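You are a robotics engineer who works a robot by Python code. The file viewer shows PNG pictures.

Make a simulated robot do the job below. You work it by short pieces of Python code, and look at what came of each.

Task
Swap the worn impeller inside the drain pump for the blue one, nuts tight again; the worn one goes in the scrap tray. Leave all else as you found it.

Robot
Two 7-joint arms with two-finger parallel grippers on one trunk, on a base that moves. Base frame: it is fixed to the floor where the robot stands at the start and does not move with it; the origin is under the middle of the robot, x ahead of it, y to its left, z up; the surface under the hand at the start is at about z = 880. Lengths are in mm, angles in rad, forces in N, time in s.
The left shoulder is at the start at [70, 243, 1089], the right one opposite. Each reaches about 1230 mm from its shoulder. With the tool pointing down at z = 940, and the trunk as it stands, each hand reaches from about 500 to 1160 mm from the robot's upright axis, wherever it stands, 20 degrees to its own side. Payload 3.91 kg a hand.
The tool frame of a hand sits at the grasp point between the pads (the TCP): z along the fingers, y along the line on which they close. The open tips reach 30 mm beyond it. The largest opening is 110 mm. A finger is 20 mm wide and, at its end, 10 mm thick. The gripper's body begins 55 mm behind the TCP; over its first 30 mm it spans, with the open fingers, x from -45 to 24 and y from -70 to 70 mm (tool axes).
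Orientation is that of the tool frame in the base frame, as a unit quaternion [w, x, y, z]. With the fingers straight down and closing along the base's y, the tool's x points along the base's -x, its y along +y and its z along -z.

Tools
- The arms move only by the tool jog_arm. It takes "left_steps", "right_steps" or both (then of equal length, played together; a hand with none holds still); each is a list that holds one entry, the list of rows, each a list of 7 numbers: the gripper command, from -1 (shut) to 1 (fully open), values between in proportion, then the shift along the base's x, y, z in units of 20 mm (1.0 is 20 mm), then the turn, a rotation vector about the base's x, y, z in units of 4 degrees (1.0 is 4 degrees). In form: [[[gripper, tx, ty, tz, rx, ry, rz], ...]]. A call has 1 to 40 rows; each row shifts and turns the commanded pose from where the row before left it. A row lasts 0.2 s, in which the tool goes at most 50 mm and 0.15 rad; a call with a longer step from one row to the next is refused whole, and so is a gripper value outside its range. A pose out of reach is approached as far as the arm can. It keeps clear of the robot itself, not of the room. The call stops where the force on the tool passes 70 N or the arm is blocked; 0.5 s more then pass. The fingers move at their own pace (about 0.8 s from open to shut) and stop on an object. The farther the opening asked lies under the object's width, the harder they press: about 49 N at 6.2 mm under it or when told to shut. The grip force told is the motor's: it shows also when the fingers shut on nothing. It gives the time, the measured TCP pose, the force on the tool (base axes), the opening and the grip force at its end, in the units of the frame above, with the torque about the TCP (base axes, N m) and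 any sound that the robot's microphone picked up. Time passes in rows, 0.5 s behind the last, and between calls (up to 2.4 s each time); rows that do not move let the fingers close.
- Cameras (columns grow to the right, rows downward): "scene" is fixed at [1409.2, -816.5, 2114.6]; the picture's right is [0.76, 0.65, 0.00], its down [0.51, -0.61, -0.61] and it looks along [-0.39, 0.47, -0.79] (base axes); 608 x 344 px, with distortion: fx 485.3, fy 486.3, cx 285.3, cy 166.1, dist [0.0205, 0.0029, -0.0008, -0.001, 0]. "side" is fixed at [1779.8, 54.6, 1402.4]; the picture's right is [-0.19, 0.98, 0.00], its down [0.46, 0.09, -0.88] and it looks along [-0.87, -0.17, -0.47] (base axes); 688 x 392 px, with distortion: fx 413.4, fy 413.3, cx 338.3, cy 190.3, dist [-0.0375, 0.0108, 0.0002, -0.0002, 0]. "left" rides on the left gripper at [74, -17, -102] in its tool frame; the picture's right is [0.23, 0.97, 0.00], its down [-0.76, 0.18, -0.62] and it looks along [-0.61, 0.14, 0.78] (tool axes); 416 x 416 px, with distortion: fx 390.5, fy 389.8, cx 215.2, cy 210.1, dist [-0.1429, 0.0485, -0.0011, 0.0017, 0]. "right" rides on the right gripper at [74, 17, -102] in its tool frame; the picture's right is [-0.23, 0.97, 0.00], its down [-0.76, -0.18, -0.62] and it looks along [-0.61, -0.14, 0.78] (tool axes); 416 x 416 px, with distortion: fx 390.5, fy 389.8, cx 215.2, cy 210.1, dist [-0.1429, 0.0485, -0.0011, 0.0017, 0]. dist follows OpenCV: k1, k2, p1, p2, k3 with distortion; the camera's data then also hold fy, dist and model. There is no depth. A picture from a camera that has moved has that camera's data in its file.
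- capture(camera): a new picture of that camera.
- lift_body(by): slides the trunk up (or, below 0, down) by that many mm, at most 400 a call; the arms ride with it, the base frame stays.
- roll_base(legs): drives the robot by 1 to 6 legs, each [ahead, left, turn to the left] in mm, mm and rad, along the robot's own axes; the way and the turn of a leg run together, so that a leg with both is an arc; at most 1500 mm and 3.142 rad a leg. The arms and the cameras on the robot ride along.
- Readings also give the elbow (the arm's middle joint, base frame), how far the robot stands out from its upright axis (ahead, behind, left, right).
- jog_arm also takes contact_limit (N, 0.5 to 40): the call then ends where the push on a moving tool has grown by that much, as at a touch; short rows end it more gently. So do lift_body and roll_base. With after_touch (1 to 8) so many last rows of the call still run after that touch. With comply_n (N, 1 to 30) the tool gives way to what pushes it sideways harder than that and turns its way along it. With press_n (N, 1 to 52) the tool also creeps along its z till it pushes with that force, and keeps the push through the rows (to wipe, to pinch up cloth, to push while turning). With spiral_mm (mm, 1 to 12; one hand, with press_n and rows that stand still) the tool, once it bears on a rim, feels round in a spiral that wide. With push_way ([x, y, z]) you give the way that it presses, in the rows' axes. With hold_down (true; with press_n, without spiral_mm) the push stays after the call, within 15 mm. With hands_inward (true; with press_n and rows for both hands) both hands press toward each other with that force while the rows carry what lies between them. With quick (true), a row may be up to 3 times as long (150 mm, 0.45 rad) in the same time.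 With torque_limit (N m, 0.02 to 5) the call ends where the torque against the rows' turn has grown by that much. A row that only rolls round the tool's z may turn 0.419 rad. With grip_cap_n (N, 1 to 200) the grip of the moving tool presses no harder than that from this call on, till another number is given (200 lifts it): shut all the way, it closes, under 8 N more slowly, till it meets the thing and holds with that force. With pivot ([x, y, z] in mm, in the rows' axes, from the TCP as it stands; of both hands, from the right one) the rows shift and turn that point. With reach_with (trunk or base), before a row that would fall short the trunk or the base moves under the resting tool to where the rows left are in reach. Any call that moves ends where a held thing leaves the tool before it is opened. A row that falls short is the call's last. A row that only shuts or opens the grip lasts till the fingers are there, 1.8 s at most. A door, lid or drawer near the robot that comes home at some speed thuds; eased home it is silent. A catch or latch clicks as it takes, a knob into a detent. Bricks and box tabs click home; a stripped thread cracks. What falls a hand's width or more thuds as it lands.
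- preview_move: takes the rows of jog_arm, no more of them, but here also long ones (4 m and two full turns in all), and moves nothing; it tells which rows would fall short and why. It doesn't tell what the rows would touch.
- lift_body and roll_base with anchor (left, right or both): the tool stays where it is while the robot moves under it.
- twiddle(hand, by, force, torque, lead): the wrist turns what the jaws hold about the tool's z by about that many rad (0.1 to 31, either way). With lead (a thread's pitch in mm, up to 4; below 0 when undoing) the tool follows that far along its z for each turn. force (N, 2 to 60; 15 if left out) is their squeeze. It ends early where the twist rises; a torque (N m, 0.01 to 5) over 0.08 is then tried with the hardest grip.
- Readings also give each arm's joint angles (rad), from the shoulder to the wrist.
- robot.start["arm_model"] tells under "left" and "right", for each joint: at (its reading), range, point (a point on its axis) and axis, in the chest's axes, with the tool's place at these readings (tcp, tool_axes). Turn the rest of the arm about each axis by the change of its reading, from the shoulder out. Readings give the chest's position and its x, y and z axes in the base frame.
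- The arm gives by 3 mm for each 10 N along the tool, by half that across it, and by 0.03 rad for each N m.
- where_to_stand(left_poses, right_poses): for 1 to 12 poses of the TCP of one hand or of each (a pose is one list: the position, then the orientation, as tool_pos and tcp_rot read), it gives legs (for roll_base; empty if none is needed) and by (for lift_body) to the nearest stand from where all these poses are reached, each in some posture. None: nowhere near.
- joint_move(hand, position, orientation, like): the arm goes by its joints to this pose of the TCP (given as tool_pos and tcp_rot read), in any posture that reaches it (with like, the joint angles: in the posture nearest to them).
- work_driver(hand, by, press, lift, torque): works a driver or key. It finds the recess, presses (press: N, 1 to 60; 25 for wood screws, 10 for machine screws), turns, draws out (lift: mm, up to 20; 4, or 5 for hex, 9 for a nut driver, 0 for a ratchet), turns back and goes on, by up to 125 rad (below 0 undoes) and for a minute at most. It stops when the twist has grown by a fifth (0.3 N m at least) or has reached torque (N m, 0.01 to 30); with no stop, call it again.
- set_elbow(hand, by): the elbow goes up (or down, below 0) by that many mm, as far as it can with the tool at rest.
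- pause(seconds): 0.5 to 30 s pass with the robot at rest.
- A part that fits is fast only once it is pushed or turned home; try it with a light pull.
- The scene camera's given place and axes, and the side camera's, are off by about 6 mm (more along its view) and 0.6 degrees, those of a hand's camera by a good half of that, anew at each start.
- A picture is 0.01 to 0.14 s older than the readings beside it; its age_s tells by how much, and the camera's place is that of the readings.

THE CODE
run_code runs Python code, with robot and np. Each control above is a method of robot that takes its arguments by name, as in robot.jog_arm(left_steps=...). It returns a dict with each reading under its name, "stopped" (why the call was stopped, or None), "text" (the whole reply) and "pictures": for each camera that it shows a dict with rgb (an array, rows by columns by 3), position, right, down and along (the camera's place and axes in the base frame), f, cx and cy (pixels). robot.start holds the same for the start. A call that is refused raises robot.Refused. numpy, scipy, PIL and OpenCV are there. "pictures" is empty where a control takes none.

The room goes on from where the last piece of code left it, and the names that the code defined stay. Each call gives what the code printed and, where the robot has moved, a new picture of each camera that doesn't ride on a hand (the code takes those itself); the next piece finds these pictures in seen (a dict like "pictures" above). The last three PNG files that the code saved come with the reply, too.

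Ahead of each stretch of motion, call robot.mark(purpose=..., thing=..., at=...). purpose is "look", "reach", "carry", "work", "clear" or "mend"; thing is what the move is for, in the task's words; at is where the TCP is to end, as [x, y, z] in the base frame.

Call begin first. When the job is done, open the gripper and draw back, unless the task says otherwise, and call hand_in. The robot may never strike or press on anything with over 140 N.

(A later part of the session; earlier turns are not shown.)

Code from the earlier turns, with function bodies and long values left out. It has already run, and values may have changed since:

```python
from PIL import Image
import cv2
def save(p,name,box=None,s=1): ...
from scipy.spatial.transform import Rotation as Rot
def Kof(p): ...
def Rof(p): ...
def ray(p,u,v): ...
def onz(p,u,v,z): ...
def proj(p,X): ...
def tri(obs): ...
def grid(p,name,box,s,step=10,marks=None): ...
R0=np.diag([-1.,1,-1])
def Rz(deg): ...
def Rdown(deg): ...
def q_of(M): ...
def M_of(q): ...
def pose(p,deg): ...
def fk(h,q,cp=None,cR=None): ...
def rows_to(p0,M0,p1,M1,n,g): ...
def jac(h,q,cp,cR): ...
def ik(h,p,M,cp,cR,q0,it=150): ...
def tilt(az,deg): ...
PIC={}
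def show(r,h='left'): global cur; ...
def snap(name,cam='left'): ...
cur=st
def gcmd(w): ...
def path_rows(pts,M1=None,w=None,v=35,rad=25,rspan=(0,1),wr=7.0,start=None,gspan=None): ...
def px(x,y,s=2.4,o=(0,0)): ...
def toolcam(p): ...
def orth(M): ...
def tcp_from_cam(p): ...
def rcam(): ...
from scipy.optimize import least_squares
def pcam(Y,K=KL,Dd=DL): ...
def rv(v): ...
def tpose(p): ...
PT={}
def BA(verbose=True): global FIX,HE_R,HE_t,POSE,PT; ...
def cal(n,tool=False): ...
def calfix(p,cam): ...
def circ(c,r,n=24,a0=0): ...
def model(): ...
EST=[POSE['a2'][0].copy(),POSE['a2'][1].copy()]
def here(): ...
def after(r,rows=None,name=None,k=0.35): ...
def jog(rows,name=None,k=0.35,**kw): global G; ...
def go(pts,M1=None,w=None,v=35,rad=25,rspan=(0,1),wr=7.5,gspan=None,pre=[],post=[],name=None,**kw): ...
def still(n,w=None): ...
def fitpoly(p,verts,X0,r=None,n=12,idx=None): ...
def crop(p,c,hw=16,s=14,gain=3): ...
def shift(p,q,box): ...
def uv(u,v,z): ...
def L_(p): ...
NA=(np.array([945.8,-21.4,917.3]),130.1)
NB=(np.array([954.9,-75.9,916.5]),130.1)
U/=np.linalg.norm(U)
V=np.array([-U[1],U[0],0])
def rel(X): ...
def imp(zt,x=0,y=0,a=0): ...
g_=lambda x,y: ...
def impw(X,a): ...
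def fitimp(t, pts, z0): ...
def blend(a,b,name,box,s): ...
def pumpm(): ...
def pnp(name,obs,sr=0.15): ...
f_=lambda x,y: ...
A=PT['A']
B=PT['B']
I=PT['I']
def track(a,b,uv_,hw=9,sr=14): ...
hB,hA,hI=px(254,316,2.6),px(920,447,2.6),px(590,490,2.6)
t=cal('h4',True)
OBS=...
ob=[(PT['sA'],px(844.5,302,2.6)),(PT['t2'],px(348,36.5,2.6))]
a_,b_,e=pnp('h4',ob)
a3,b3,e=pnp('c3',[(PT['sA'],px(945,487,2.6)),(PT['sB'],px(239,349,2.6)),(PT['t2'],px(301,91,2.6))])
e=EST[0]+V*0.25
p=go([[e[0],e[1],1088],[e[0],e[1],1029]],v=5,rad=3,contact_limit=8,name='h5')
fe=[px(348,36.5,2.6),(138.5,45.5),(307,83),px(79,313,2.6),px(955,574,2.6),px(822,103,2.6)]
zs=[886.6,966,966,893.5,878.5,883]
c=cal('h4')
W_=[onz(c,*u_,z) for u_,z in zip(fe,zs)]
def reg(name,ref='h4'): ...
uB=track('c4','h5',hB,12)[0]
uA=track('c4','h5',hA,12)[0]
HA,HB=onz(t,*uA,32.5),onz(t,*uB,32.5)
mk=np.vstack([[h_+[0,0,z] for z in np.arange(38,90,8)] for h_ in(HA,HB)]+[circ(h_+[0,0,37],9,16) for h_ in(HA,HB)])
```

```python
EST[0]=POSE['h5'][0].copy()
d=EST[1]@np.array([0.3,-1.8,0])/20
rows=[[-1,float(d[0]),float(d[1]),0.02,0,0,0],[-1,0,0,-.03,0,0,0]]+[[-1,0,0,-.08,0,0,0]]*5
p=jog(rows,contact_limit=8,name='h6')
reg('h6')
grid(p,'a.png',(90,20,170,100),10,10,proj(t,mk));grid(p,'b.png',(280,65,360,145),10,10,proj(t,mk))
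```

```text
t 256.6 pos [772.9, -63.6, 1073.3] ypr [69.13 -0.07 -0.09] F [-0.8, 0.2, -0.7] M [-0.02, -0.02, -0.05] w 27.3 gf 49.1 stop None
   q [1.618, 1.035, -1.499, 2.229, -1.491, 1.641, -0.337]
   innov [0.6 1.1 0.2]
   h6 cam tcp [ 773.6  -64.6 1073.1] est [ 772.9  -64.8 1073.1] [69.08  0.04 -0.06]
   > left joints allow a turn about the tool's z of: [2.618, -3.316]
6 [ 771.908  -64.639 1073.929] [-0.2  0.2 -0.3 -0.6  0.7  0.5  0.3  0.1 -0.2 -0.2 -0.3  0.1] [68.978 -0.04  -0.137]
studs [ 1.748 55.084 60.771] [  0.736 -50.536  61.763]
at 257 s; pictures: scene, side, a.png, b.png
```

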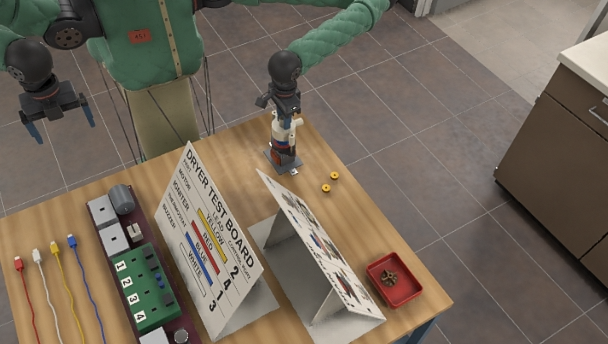

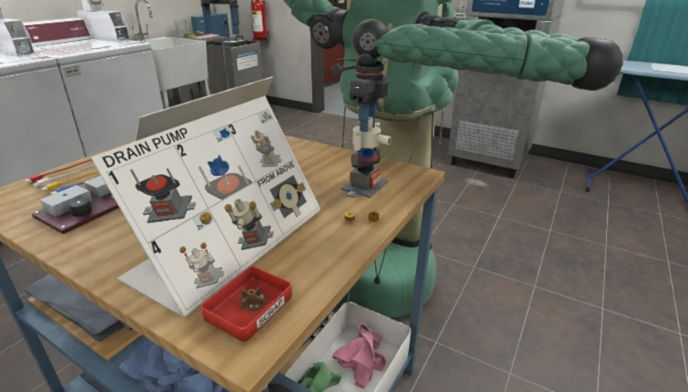

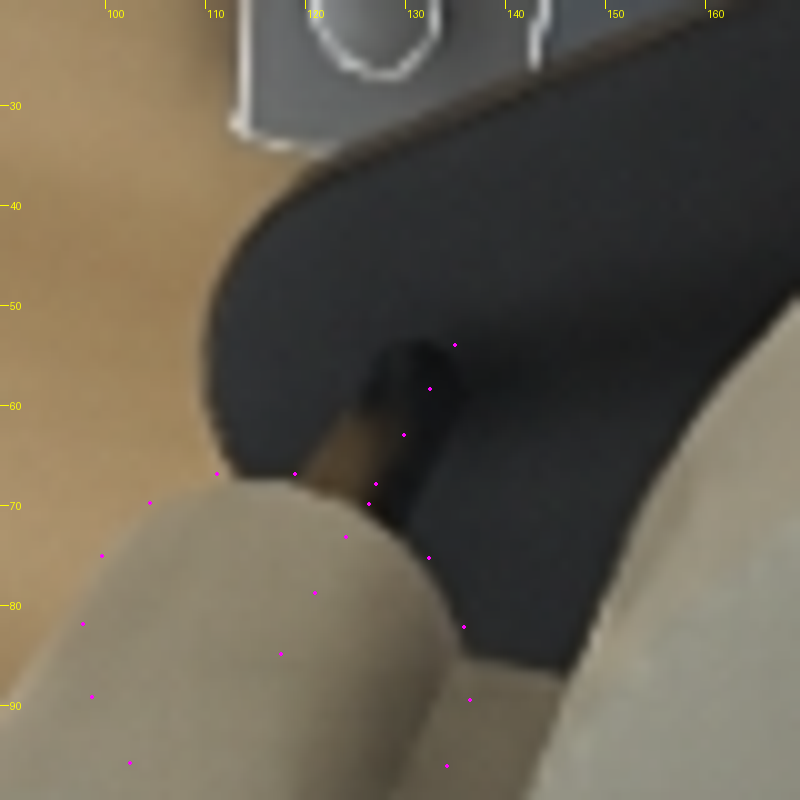

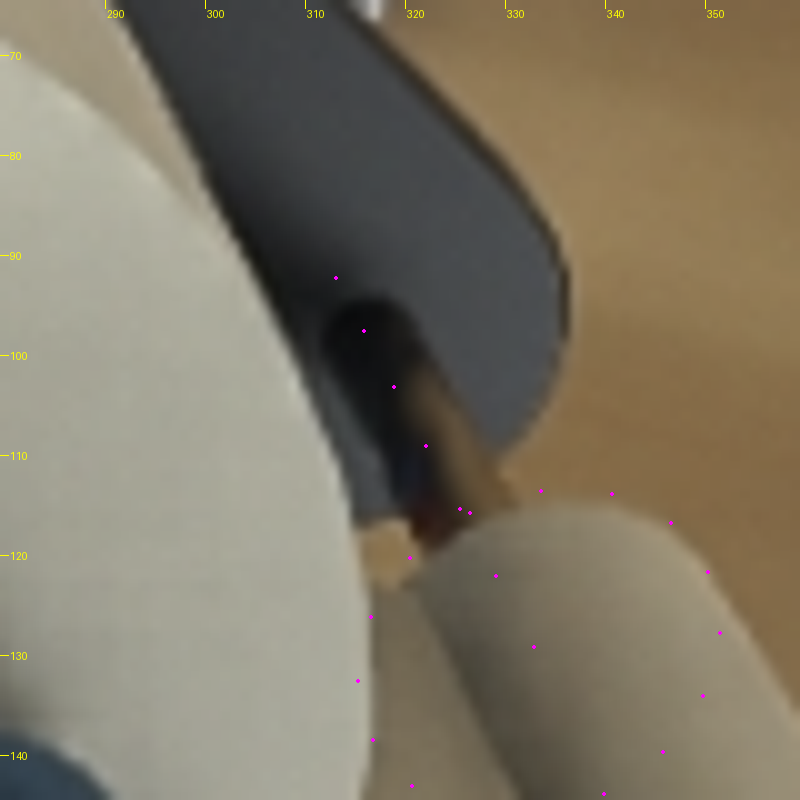

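```python
e=EST[0]+U*0.3-V*0.3
p=go([[e[0],e[1],1028.5]],v=5,contact_limit=10,name='h7')
save(p,'a.png',(0,0,416,280),2.6);blend('c3','h7','b.png',(60,0,390,230),3.4)
```

```text
t 259.6 pos [773.7, -65.4, 1034.1] ypr [69.06  0.   -0.  ] F [-0.4, -0.5, 1.6] M [0.01, 0.2, -0.01] w 27.3 gf 48.5 stop stopped in row 12 (left hand): the force on the tool changed by as much as was asked; the commanded pose now lies on the row's line, as far along as the tool got
   q [1.56, 1.037, -1.52, 2.232, -1.555, 1.602, -0.339]
   h7 cam tcp [ 774.   -64.8 1032.9] est [ 773.9  -65.1 1033.5] [69.07  0.04 -0.06]
   > left joints allow a turn about the tool's z of: [2.618, -3.316]
   > stopped in row 12 (left hand): the force on the tool changed by as much as was asked; the commanded pose now lies on the row's line, as far along as the tool got
at 260 s; pictures: scene, side, a.png, b.png
```

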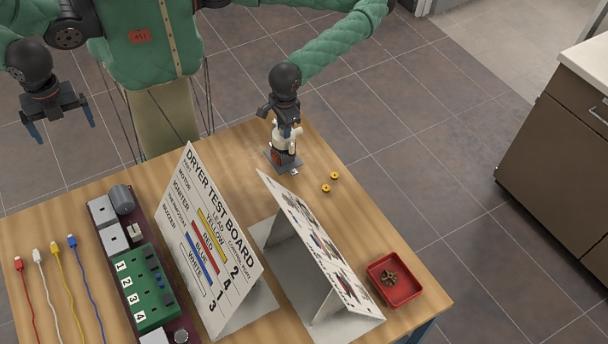

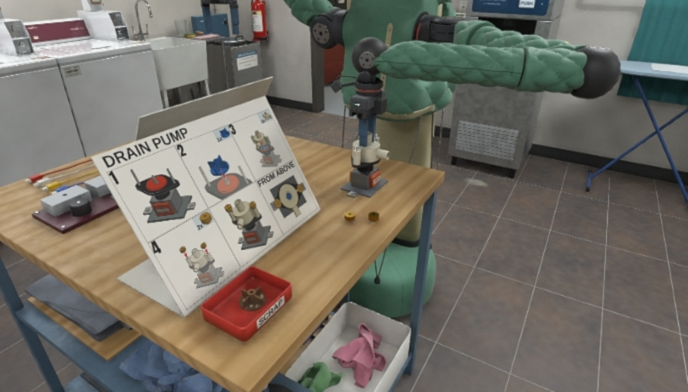

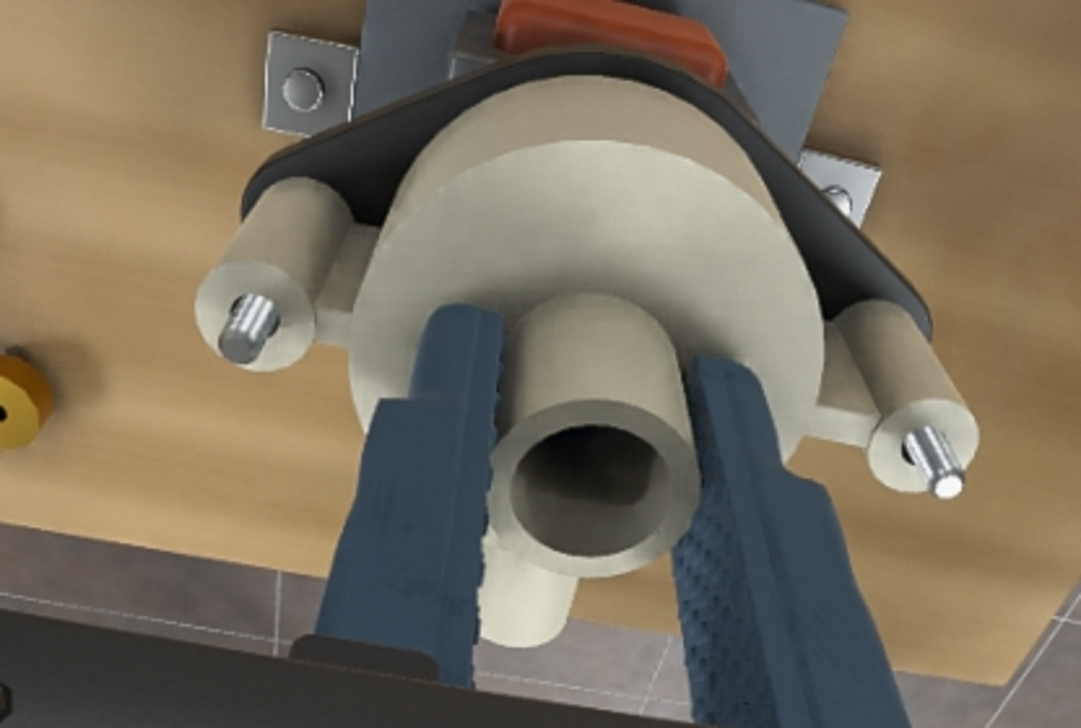

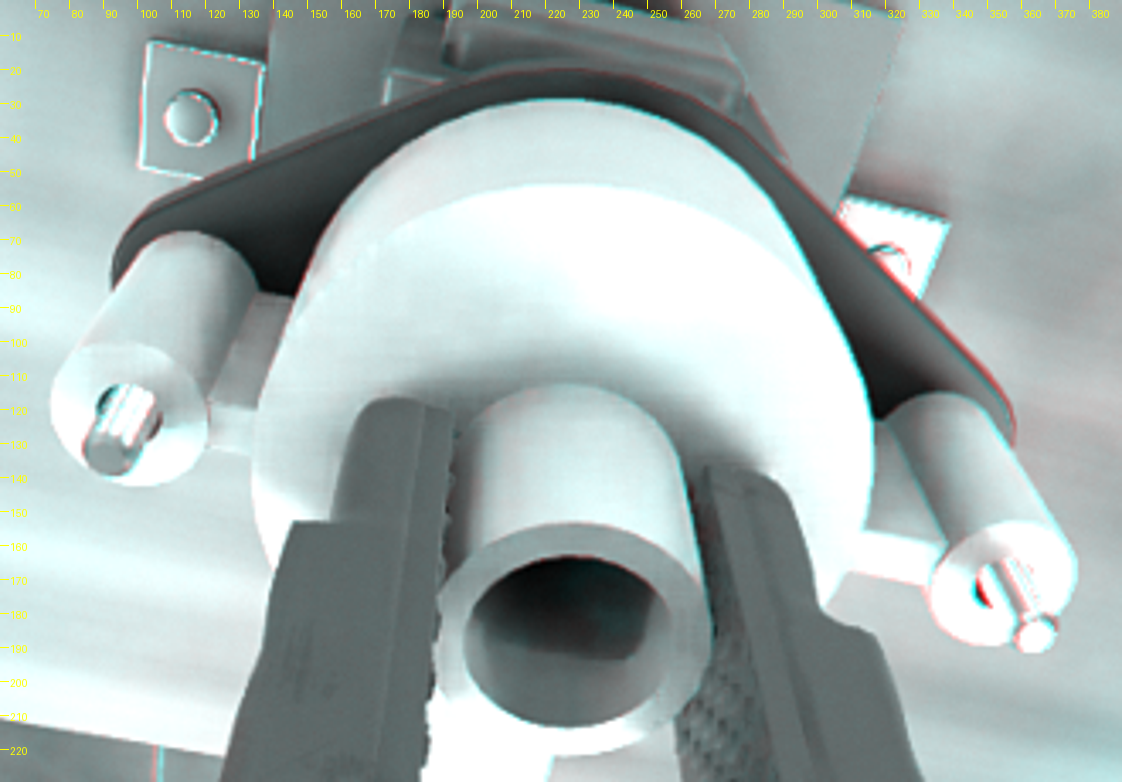

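```python
robot.mark(purpose='clear',thing='cover of the drain pump',at=L_(EST[0]+[0,0,50]))
p=go([EST[0]+[0,0,50]],w=42,pre=still(2,42),v=20,name='i0')
save(p,'b.png',(0,0,416,280),2.6)
robot.mark(purpose='reach',thing='far nut of the drain pump',at=L_(NB[0]-[0,0,2]))
p=go([uv(172,54,1090),NB[0]+[0,0,30]],Rdown(130.1),w=36,gspan=.2,rad=70,v=40,wr=8.3,name='i1')
save(p,'a.png',(100,40,340,240),3)
u0=px(375,243,3,(100,40));u1,cc=track('c0','i1',u0,32,30);print(u0,u1,cc)
t=cal('i1',True);print(onz(t,*u0,52.5),onz(t,*u1,52.5))
```

```text
t 261.9 pos [773.1, -64.6, 1082.4] ypr [69.38  0.19 -0.13] F [-0.1, -0.2, -0.7] M [0.0, -0.02, 0.03] w 42.4 gf 0.0 stop None
   q [1.609, 1.031, -1.468, 2.225, -1.477, 1.663, -0.328]
   innov [-0.8  0.5 -0.6]
   i0 cam tcp [ 773.1  -64.6 1083.5] est [ 773.6  -64.9 1083.3] [69.16  0.08 -0.07]
   > left joints allow a turn about the tool's z of: [2.618, -3.316]
t 264.5 pos [954.4, -76.3, 948.5] ypr [130.2    0.16   0.2 ] F [0.9, -0.2, 0.0] M [-0.01, 0.01, -0.03] w 36.2 gf 0.1 stop None
   q [1.477, 0.939, -1.573, 1.81, -1.646, 1.506, 0.408]
   innov [-1.  -0.3  1.9]
   i1 cam tcp [953.4 -76.1 948.3] est [954.6 -76.  947.2] [130.14   0.07   0.04]
   > left joints allow a turn about the tool's z of: [3.316, -2.618]
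(224.66666666666669, 120.66666666666667) [223.502 120.116] 0.9961563918369535
[ 1.774  0.126 52.5  ] [ 1.914 -0.428 52.5  ]
at 264 s; pictures: scene, side, b.png, a.png
```

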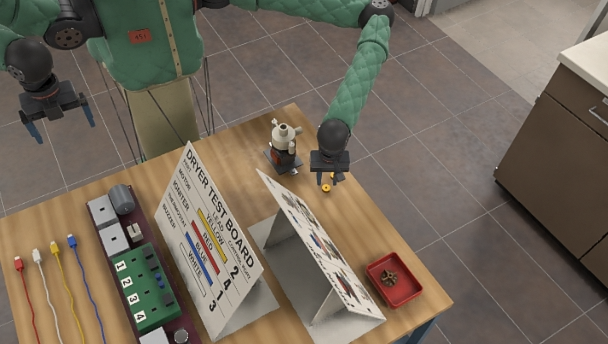

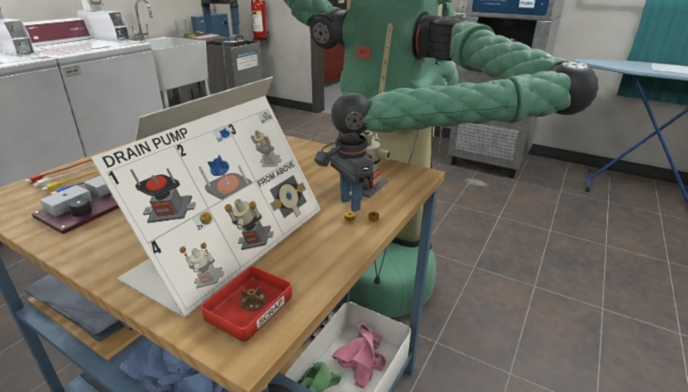

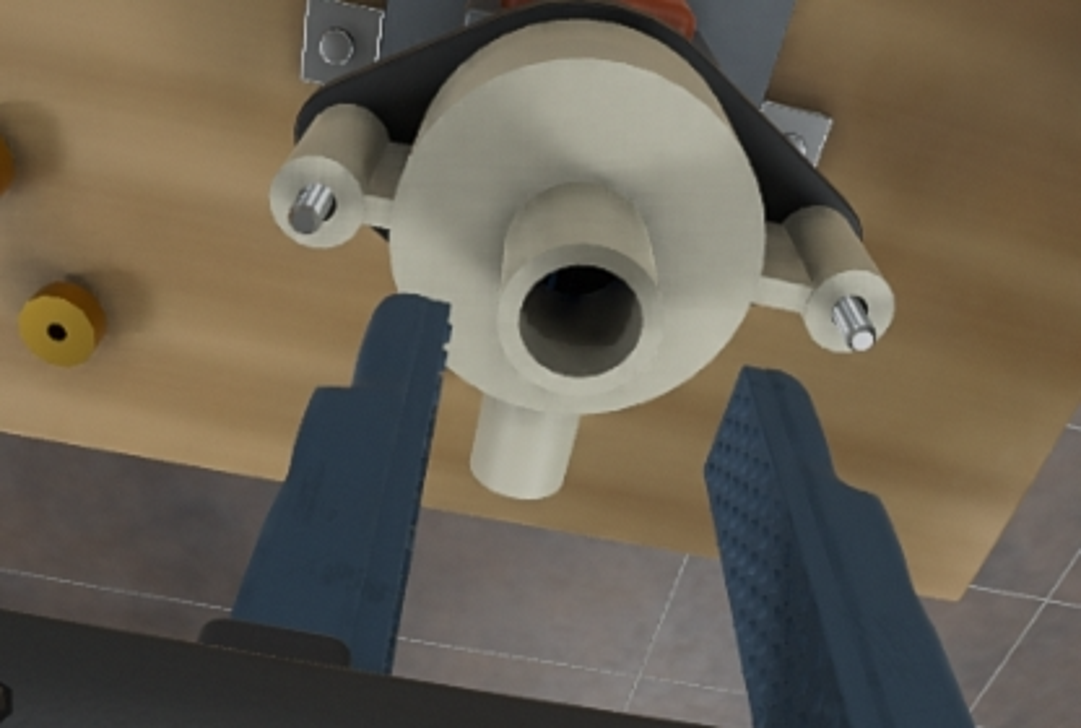

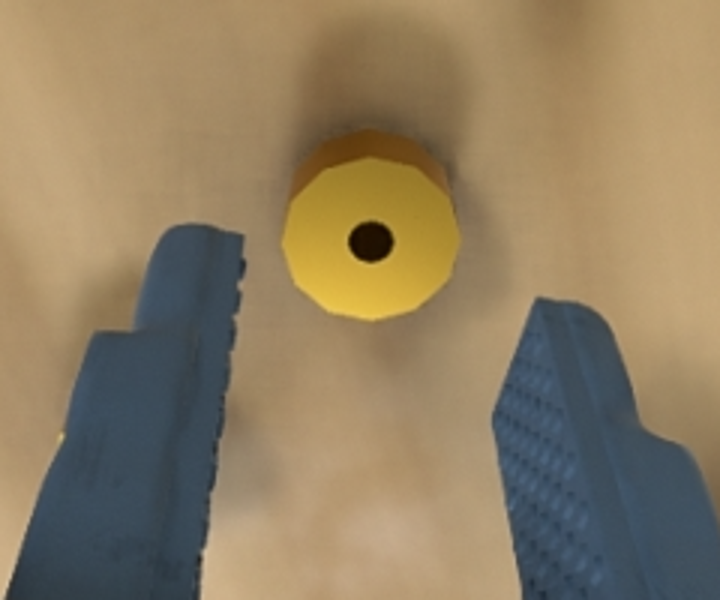

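```python
o=onz(t,*u1,53.8);tg=EST[0]+EST[1]@np.array([o[0],o[1],33.3])
p=go([tg],v=10,contact_limit=6,name='i2')
def nutm(z,x=0,y=0): return np.vstack([circ([x,y,z],13,12,15),circ([x,y,z],3.2,12)])
grid(p,'a.png',(130,70,330,240),5,10,proj(t,nutm(20.5)))
def hole(p,c0=(225,162),r=16):
    g=cv2.cvtColor(np.asarray(p['rgb']).astype(np.uint8),cv2.COLOR_RGB2GRAY).astype(np.float32)
    from scipy.ndimage import map_coordinates
    c=np.array(c0,float)
    for it in range(3):
        E=[]
        for a in np.linspace(0,2*np.pi,36,endpoint=False):
            rr=np.arange(2,r,0.1);v=map_coordinates(g,[c[1]+rr*np.sin(a),c[0]+rr*np.cos(a)],order=3);k=np.argmax(np.gradient(v));E.append(c+rr[k]*np.array([np.cos(a),np.sin(a)]))
        el=cv2.fitEllipse(np.array(E,np.float32));c=np.array(el[0])
    return c,el[1]
print(hole(p),hole(PIC['b7']),hole(PIC['a10']))
```

```text
t 266.2 pos [954.8, -76.5, 914.0] ypr [130.2    0.16   0.2 ] F [-0.5, -0.7, 0.9] M [-0.02, 0.0, -0.01] w 36.2 gf 0.0 stop None
   q [1.438, 0.93, -1.583, 1.796, -1.679, 1.47, 0.405]
   innov [-0.8  0.3  0.4]
   i2 cam tcp [954.6 -76.6 914.5] est [955.3 -76.7 914. ] [130.14   0.1    0.07]
   > left joints allow a turn about the tool's z of: [3.316, -2.618]
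(array([222.781, 165.554]), (14.5122652053833, 17.912593841552734)) (array([225.67 , 160.386]), (14.909371376037598, 17.432903289794922)) (array([225.032, 159.199]), (14.740021705627441, 17.326040267944336))
at 266 s; pictures: scene, side, a.png
```

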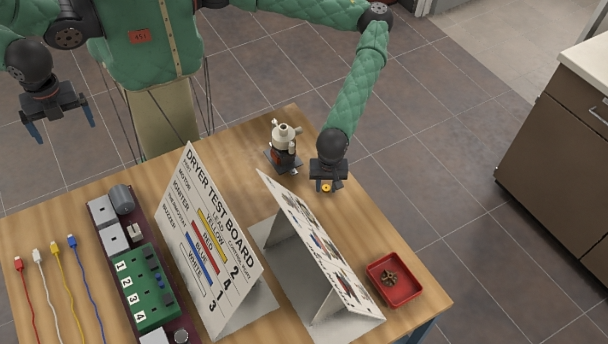

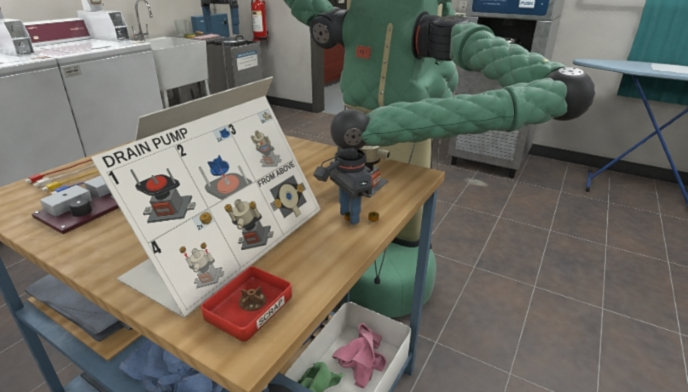

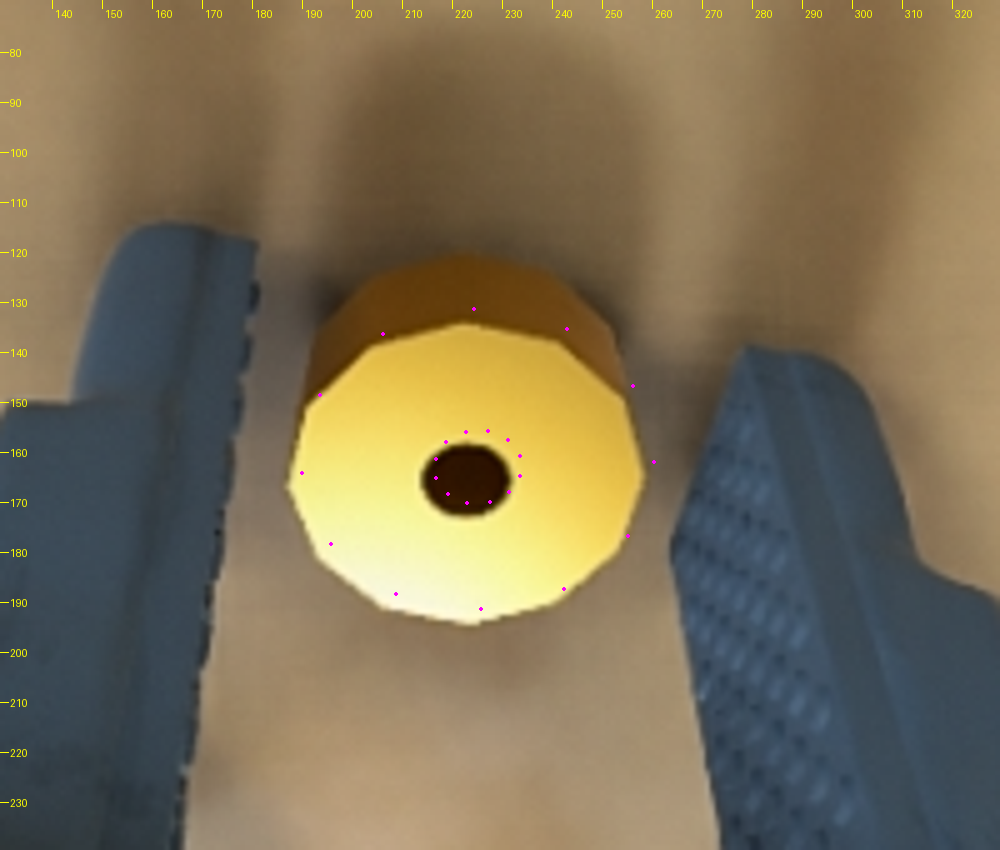

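```python
o=onz(t,*hole(p)[0],20.2);d=EST[1]@np.array([o[0],o[1],0])/20
p=jog([[gcmd(30),*map(float,d),0,0,0]]+still(2,0),name='i3');print(hole(p),onz(t,*hole(p)[0],20.2))
sB=PT['sB'];sA=PT['sA']
robot.mark(purpose='carry',thing='far nut of the drain pump',at=L_([sB[0],sB[1],1042]))
p=go([uv(172,54,1095),[sB[0],sB[1],1077]],Rdown(235),rad=70,v=38,wr=8.3,rspan=(0.15,1),name='i4')
print(hole(p),onz(t,*hole(p)[0],20.2))
def topm(): return np.vstack([circ(I,10.2,24),circ(sB,2,8),circ(sA,2,8),circ(sB-[0,0,11],8.6,16),circ(sA-[0,0,11.5],8.6,16)])
grid(p,'a.png',(40,20,320,230),4,10,proj(cal('i4'),topm()))
```

```text
t 267.1 pos [956.0, -76.6, 913.6] ypr [130.2    0.26   0.25] F [-0.7, 0.1, 1.5] M [0.01, -0.02, 0.0] w 23.9 gf 48.9 stop None
   q [1.438, 0.932, -1.583, 1.794, -1.676, 1.471, 0.401]
   innov [ 0.5 -0.4  0.2]
   i3 cam tcp [955.1 -75.3 914.7] est [955.2 -75.6 914.1] [130.15   0.17   0.11]
   > left_mean force: [-0.37, -0.21, 1.75]
   > left joints allow a turn about the tool's z of: [3.316, -2.618]
(array([225.544, 163.325]), (15.152714729309082, 17.731369018554688)) [ 0.059  0.163 20.2  ]
t 271.3 pos [817.9, -84.4, 1077.1] ypr [-124.97   -0.04    0.41] F [-0.4, 0.6, -0.7] M [-0.01, 0.02, -0.01] w 23.9 gf 49.0 stop None
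   q [1.627, 0.984, -1.51, 2.115, -1.494, 1.649, 2.496]
   innov [-1.  -0.3  0.2]
   i4 cam tcp [ 817.9  -83.4 1077.4] est [ 818.5  -83.7 1077.1] [-125.01    0.01    0.13]
   > left joints allow a turn about the tool's z of: [5.411, -0.524]
(array([225.546, 163.364]), (15.34018325805664, 17.970985412597656)) [ 0.043  0.168 20.2  ]
at 271 s; pictures: scene, side, a.png
```

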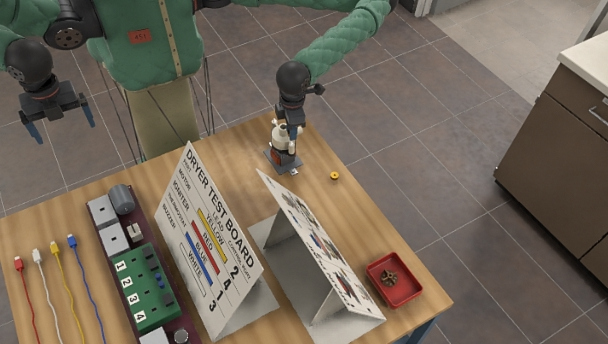

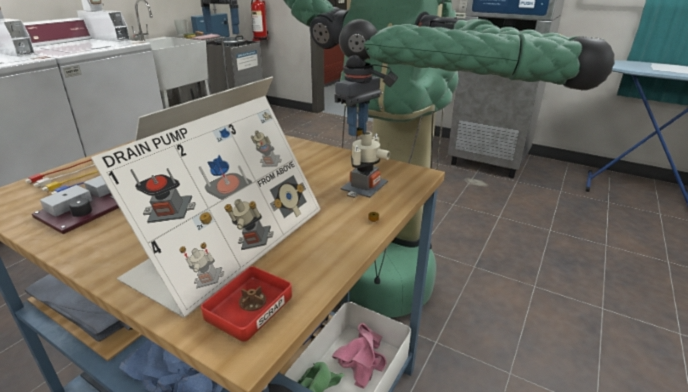

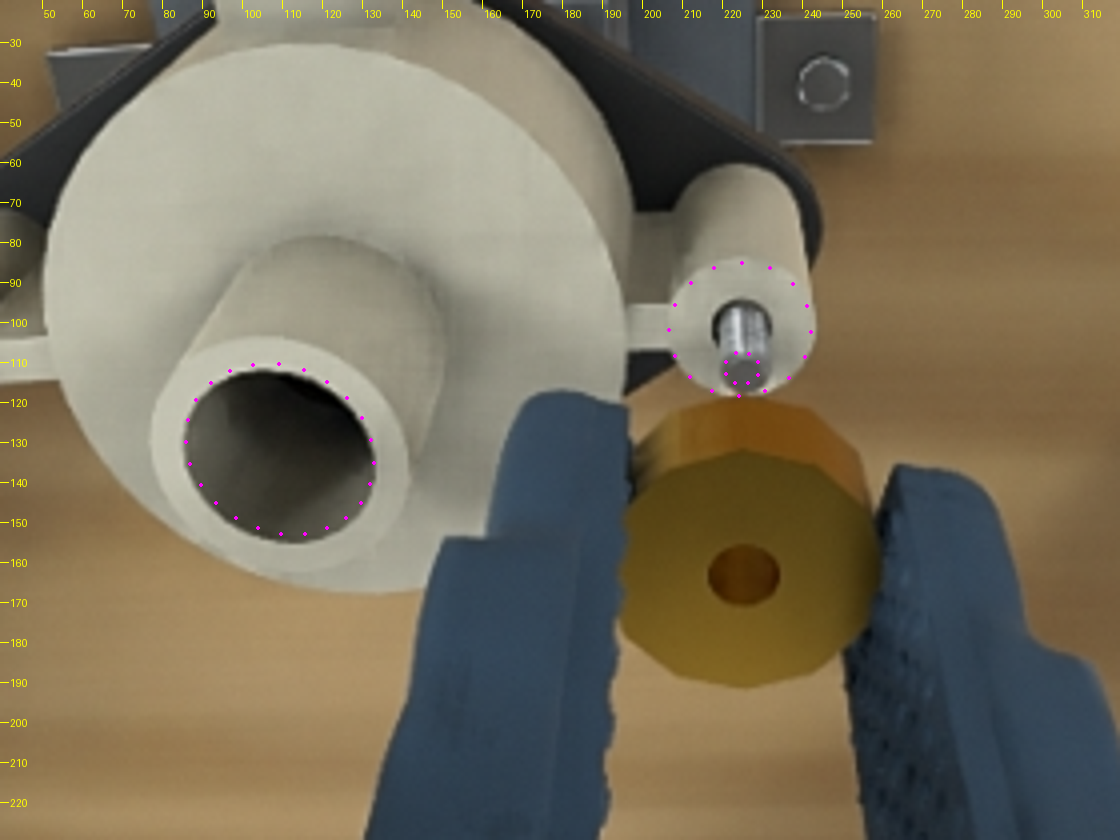

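```python
f_=lambda x,y: px(x,y,4,(40,20))
OBS+=[('i4','sB',*f_(745,375)),('i4','t2',*f_(824,84)),('i4','I2',*f_(280,458.5)),('i0','I2',*px(581,321.5,2.6)),('i0','sA',*px(862.5,341,2.6)),('i0','sB',*px(305,219.5,2.6)),('i0','t2',*px(336.5,46,2.6))]
BA();sB=PT['sB'];sA=PT['sA'];I2=PT['I2'];A=PT['A'];B=PT['B']
print(POSE['i4'][0],(sB-POSE['i4'][0])@POSE['i4'][1])
t=cal('i4',True);nb=onz(t,*hole(p)[0],20.2);nb[2]=35.7
EST[0]=POSE['i4'][0].copy();EST[1]=POSE['i4'][1].copy();Mn=Rdown(235)
tg=sB+[0,0,2.5]-Mn@nb;print(tg)
p=go([tg],Mn,v=7,contact_limit=4,name='i5')
grid(p,'a.png',(20,20,300,230),4,10,proj(cal('i5'),np.vstack([circ(I2,10.3),PT['t2'],circ(sB-[0,0,11],9,16)])))
def ring(p,c,X,r,w=6):
    from scipy.ndimage import map_coordinates
    g=cv2.cvtColor(np.asarray(p['rgb']).astype(np.uint8),cv2.COLOR_RGB2GRAY).astype(np.float32)
    c0=proj(c,X)[0];E=[]
    for q_ in proj(c,circ(X,r,48)):
        d=(q_-c0)/np.linalg.norm(q_-c0);s=np.arange(-w,w,.1);v=map_coordinates(g,[q_[1]+s*d[1],q_[0]+s*d[0]],order=3);E.append(onz(c,*(q_+s[np.argmax(np.gradient(v))]*d),X[2])[:2])
    E=np.array(E);s=least_squares(lambda x:np.linalg.norm(E-x[:2],axis=1)-x[2],[X[0],X[1],r],loss='cauchy',f_scale=.15)
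    return proj(c,[s.x[0],s.x[1],X[2]])[0],s.x[2],np.median(np.abs(s.fun))
print(ring(PIC['i4'],cal('i4'),I2,10.3),proj(cal('i4'),I2))
rr=ring(p,cal('i5'),I2,10.3);ut=track('i4','i5',f_(824,84),12,20);print(rr,ut)
a_,b_,e=pnp('i5',[(I2,rr[0]),(PT['t2'],ut[0])]);print(a_,e,'stud',(sB-a_)@b_,'nut',nb)
```

```text
he [-0.361 -4.114 -0.888 -0.187 -0.124  0.064] [0.462 0.272 0.691 0.071 0.124 0.097] fg [-0.45   0.766  0.054] cost 23.907306784684597
A [ 719.9  -46.1 1017.1] [0.3 0.4 0.9]
B [ 819.4  -83.4 1017.2] [0.4 0.5 1. ]
H [772.3 -66.3 994. ] [0.3 0.3 0.8]
I [ 772.4  -65.8 1030.8] [0.2 0.3 0.7]
I2 [ 772.2  -65.9 1031. ] [0.3 0.3 0.8]
c [636.7 153.8 878.4] [0.8 0.9 1.6]
k1 [ 874.7 -295.3 1144.1] [1.3 1.  1.4]
k2 [ 928.5 -153.9  884.4] [1.4 1.2 1.9]
sA [ 720.2  -46.8 1013.4] [0.3 0.3 0.8]
sB [ 818.9  -83.7 1012.6] [0.3 0.2 0.7]
sh [772.4 -66.3 992.2] [0.3 0.3 0.8]
t1 [709.6 -42.2 885.9] [0.3 0.4 1.2]
t2 [835.  -89.5 886.4] [0.4 0.3 1.3]
[] [-0.3  0.2  0.2 -1.   0.5 -0.  -0.8 -0.1 -0.4  0.5  0.  -0.1 -0.7  0.3]
[ 817.86   -83.487 1076.779] [ 0.141  1.301 64.152]
[ 818.766  -83.63  1050.824]
t 272.9 pos [817.5, -83.0, 1050.2] ypr [-125.13   -0.26    0.  ] F [0.9, 0.6, -1.3] M [0.01, -0.03, 0.0] w 23.9 gf 49.3 stop None
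   q [1.592, 0.99, -1.522, 2.122, -1.536, 1.618, 2.494]
   innov [-1.4  0.5 -1. ]
   i5 cam tcp [ 817.2  -83.3 1049.4] est [ 818.3  -83.5 1050.5] [-125.05   -0.09   -0.  ]
   > left joints allow a turn about the tool's z of: [5.411, -0.524]
(array([109.334, 134.395]), np.float64(10.362085635531141), np.float64(0.03939065062355418)) [[109.743 134.25 ]]
(array([ 93.154, 167.91 ]), np.float64(10.303493614810382), np.float64(0.038343092833398096)) (array([245.771,  49.441]), 0.8530493940598268)
[ 817.923  -83.647 1050.02 ] [-0.008  0.004  0.08   0.027] stud [ 0.466  0.674 37.401] nut [ 0.05   0.187 35.7  ]
at 273 s; pictures: scene, side, a.png
```

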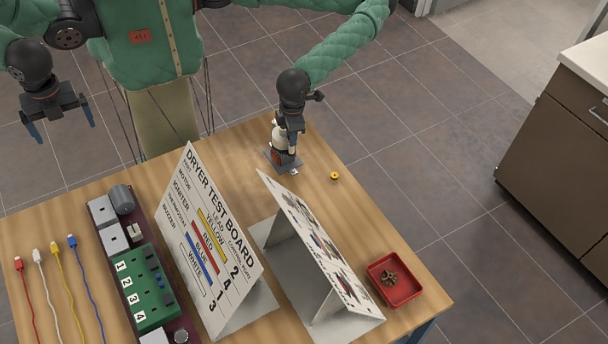

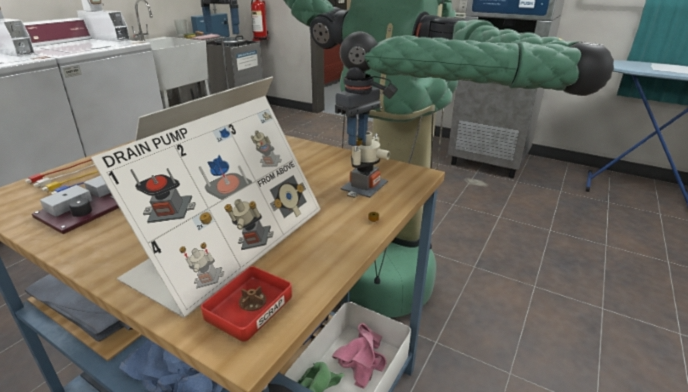

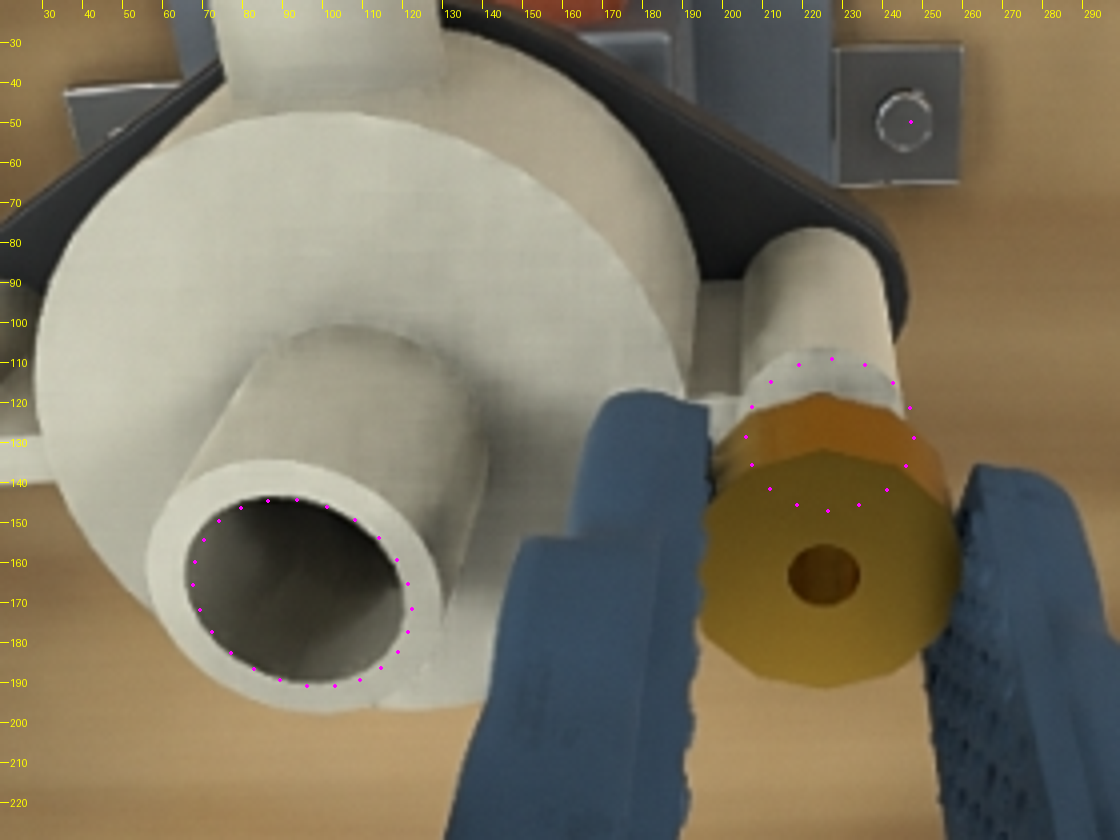

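```python
EST[0]=a_.copy();d=EST[1]@np.array([0.4,0.6,0])/20
robot.mark(purpose='work',thing='far nut of the drain pump',at=L_([sB[0],sB[1],1037.5]))
p=jog([[-1,float(d[0]),float(d[1]),-.03,0,0,0]]+[[-1,0,0,-.06,0,0,0]]*11,contact_limit=5,name='i6')
def locate(name,tab,prev,ut0):
    p=PIC[name];rr=ring(p,cal(name),I2,10.3);ut=track(prev,name,ut0,12,20)
    a_,b_,e=pnp(name,[(I2,rr[0]),(PT[tab],ut[0])]);print(rr,ut,a_,e);POSE[name]=(a_,b_);return a_,b_
a_,b_=locate('i6','t2','i5',ut[0]);print('stud',(sB-a_)@b_)
grid(p,'a.png',(20,20,300,230),4,10)
```

```text
t 275.9 pos [818.6, -84.3, 1040.7] ypr [-125.13   -0.15   -0.05] F [-1.7, -0.7, 1.3] M [-0.04, 0.05, 0.01] w 23.9 gf 48.8 stop stopped in row 12 (left hand): the force on the tool changed by as much as was asked; the commanded pose now lies on the row's line, as far along as the tool got
   q [1.578, 0.99, -1.525, 2.121, -1.55, 1.607, 2.492]
   i6 cam tcp [ 818.2  -82.7 1038.5] est [ 818.4  -83.5 1039.6] [-125.11   -0.13   -0.08]
   > left joints allow a turn about the tool's z of: [5.411, -0.524]
   > stopped in row 12 (left hand): the force on the tool changed by as much as was asked; the commanded pose now lies on the row's line, as far along as the tool got
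(array([ 84.23 , 182.154]), np.float64(10.267706822403852), np.float64(0.03821025939024647)) (array([246.217,  52.802]), 0.8787868589760791) [ 818.523  -84.237 1040.049] [-0.016  0.017  0.062  0.042]
stud [ 0.695 -0.065 27.425]
at 276 s; pictures: scene, side, a.png
```

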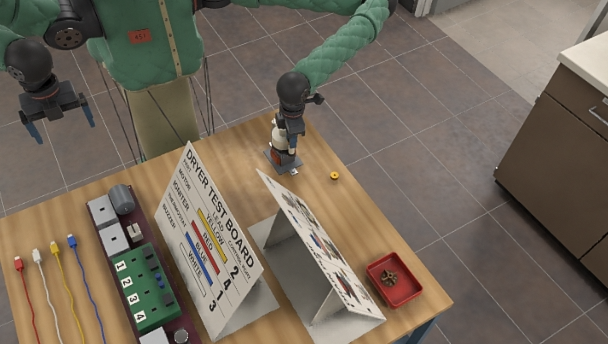

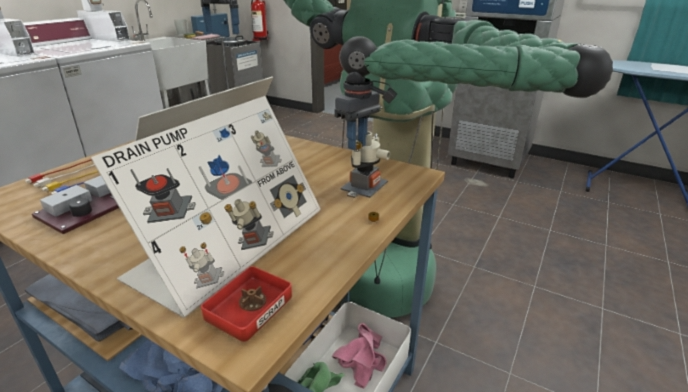

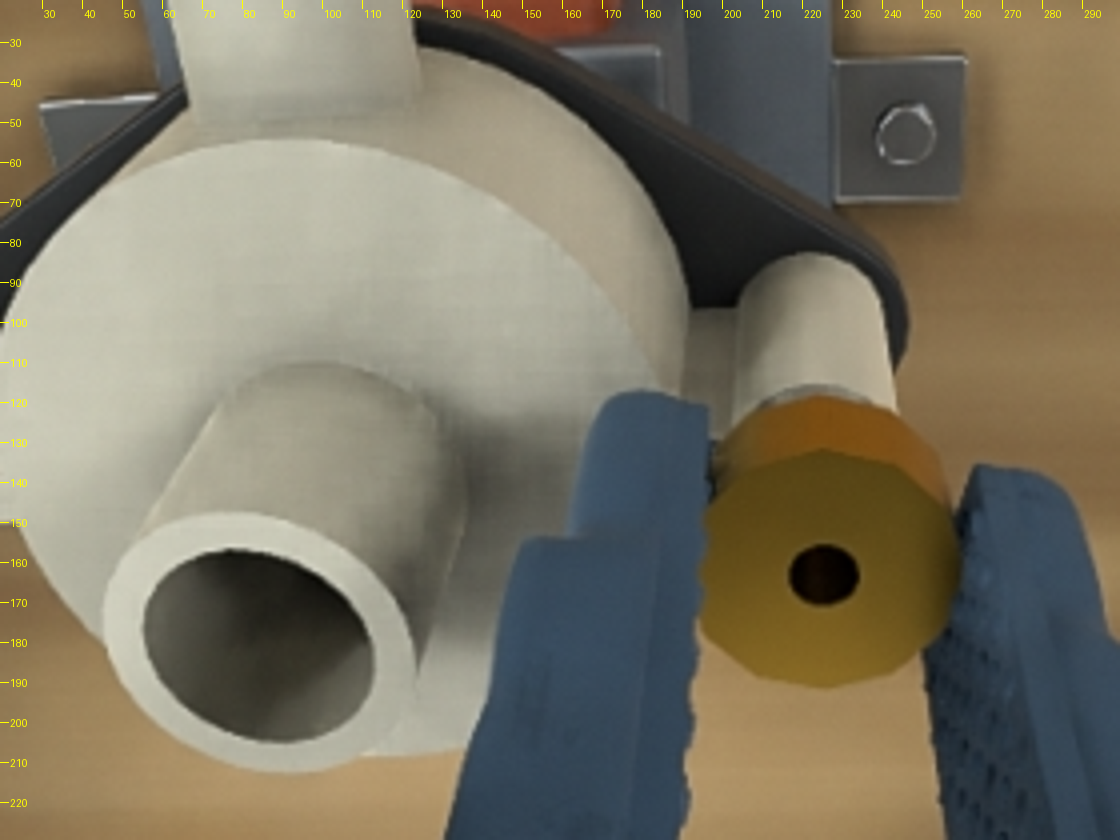

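```python
r=robot.twiddle(hand='left',by=31,force=20,torque=0.3,lead=1.0)
p=after(r,name='i7');G=gcmd(r['left_gripper_width']);print(r['left_elbow'])
grid(p,'a.png',(130,70,330,240),5,10,proj(t,nutm(20.2)))
hc=hole(p)[0];print(hc)
Image.fromarray(np.hstack([crop(PIC['b2'],px(484,481,5,(130,70))),crop(p,hc,gain=2)])).save('b.png')
```

```text
t 343.6 pos [820.2, -83.2, 1034.3] ypr [115.32   0.1    0.06] F [0.0, 0.6, -0.6] M [0.0, 0.03, -0.02] w 38.1 gf 0.1 stop the twist at the wrist rose to the torque asked for
   q [1.141, 0.911, -1.007, 2.119, -1.691, 1.883, 0.386]
   i7 cam tcp [ 819.6  -83.8 1034.9] est [ 819.9  -83.5 1034.6] [115.22   0.07   0.05]
   > left_mean force: [-0.55, 0.02, 0.37]
   > fingers rolled: 26.093
   > strokes: 11
   > stopped: the twist at the wrist rose to the torque asked for
[750.0, 395.9, 1078.5]
[226.763 165.968]
at 344 s; pictures: scene, side, a.png, b.png
```

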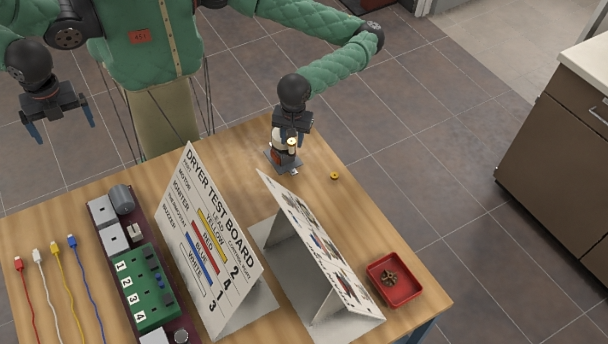

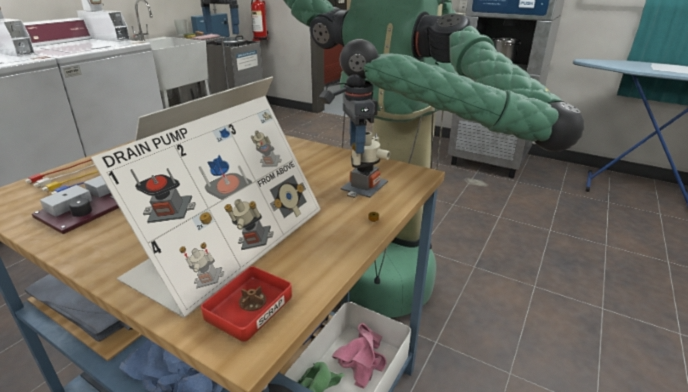

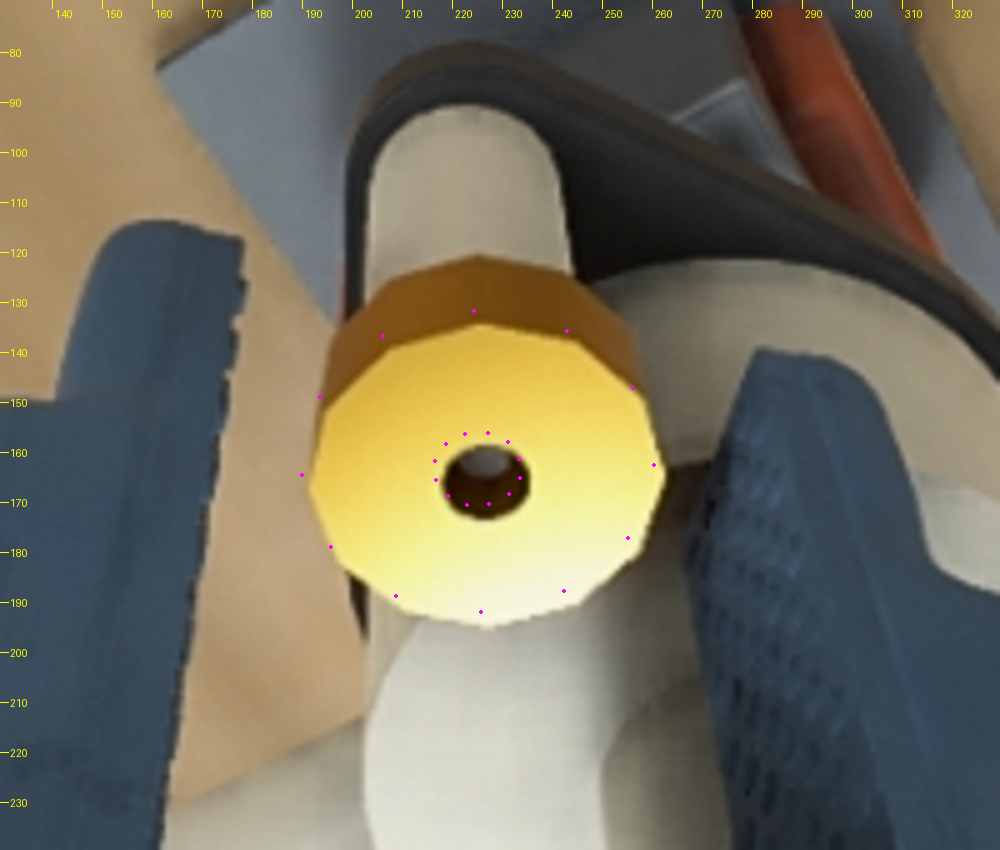

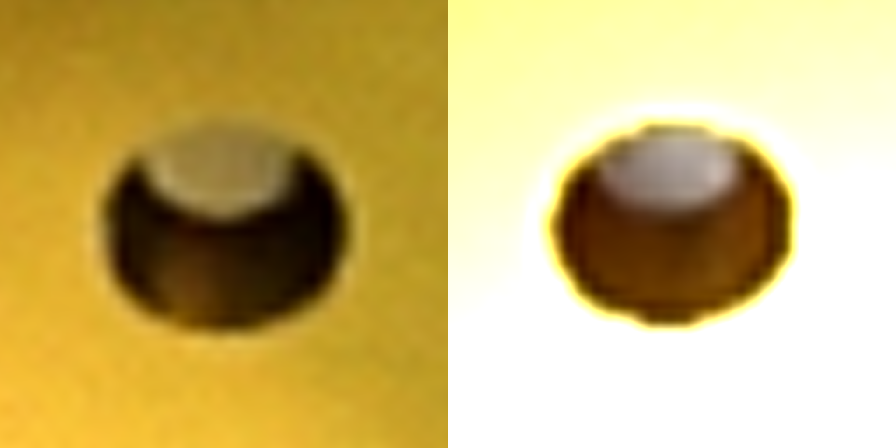

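```python
robot.mark(purpose='reach',thing='near nut of the drain pump',at=L_(NA[0]-[0,0,3]))
u0=px(369,260.5,3,(100,40));n0=onz(cal('b0'),*u0,894);print(n0)
p=go([EST[0]+[0,0,45],uv(148,100,1060),n0+[0,0,53]],Rdown(130.1),rad=30,v=38,rspan=(0.15,1),name='j1');print(cur['left_elbow'])
save(p,'a.png',(100,40,340,240),3)
u1,cc=track('b0','j1',u0,32,30);print(u0,u1,cc)
zz=(tpose(p)[0][2]+EST[0][2])/2-894;o=onz(t,*u1,zz);print(o)
```

```text
[945.219 -20.395 894.   ]
t 346.0 pos [943.7, -20.8, 948.8] ypr [129.84   0.    -0.  ] F [-0.1, -0.9, -0.4] M [0.02, -0.02, 0.03] w 38.1 gf 0.0 stop None
   q [1.21, 1.019, -1.232, 1.874, -1.745, 1.646, 0.346]
   innov [-1.2  0.1  1.1]
   j1 cam tcp [944.4 -19.8 947.5] est [944.8 -20.4 947.4] [130.02   0.02  -0.01]
   > left joints allow a turn about the tool's z of: [3.316, -2.618]
[730.9, 437.7, 1110.7]
(222.66666666666669, 126.5) [223.957 119.231] 0.9940785644534463
[ 1.804 -0.163 53.764]
at 346 s; pictures: scene, side, a.png
```

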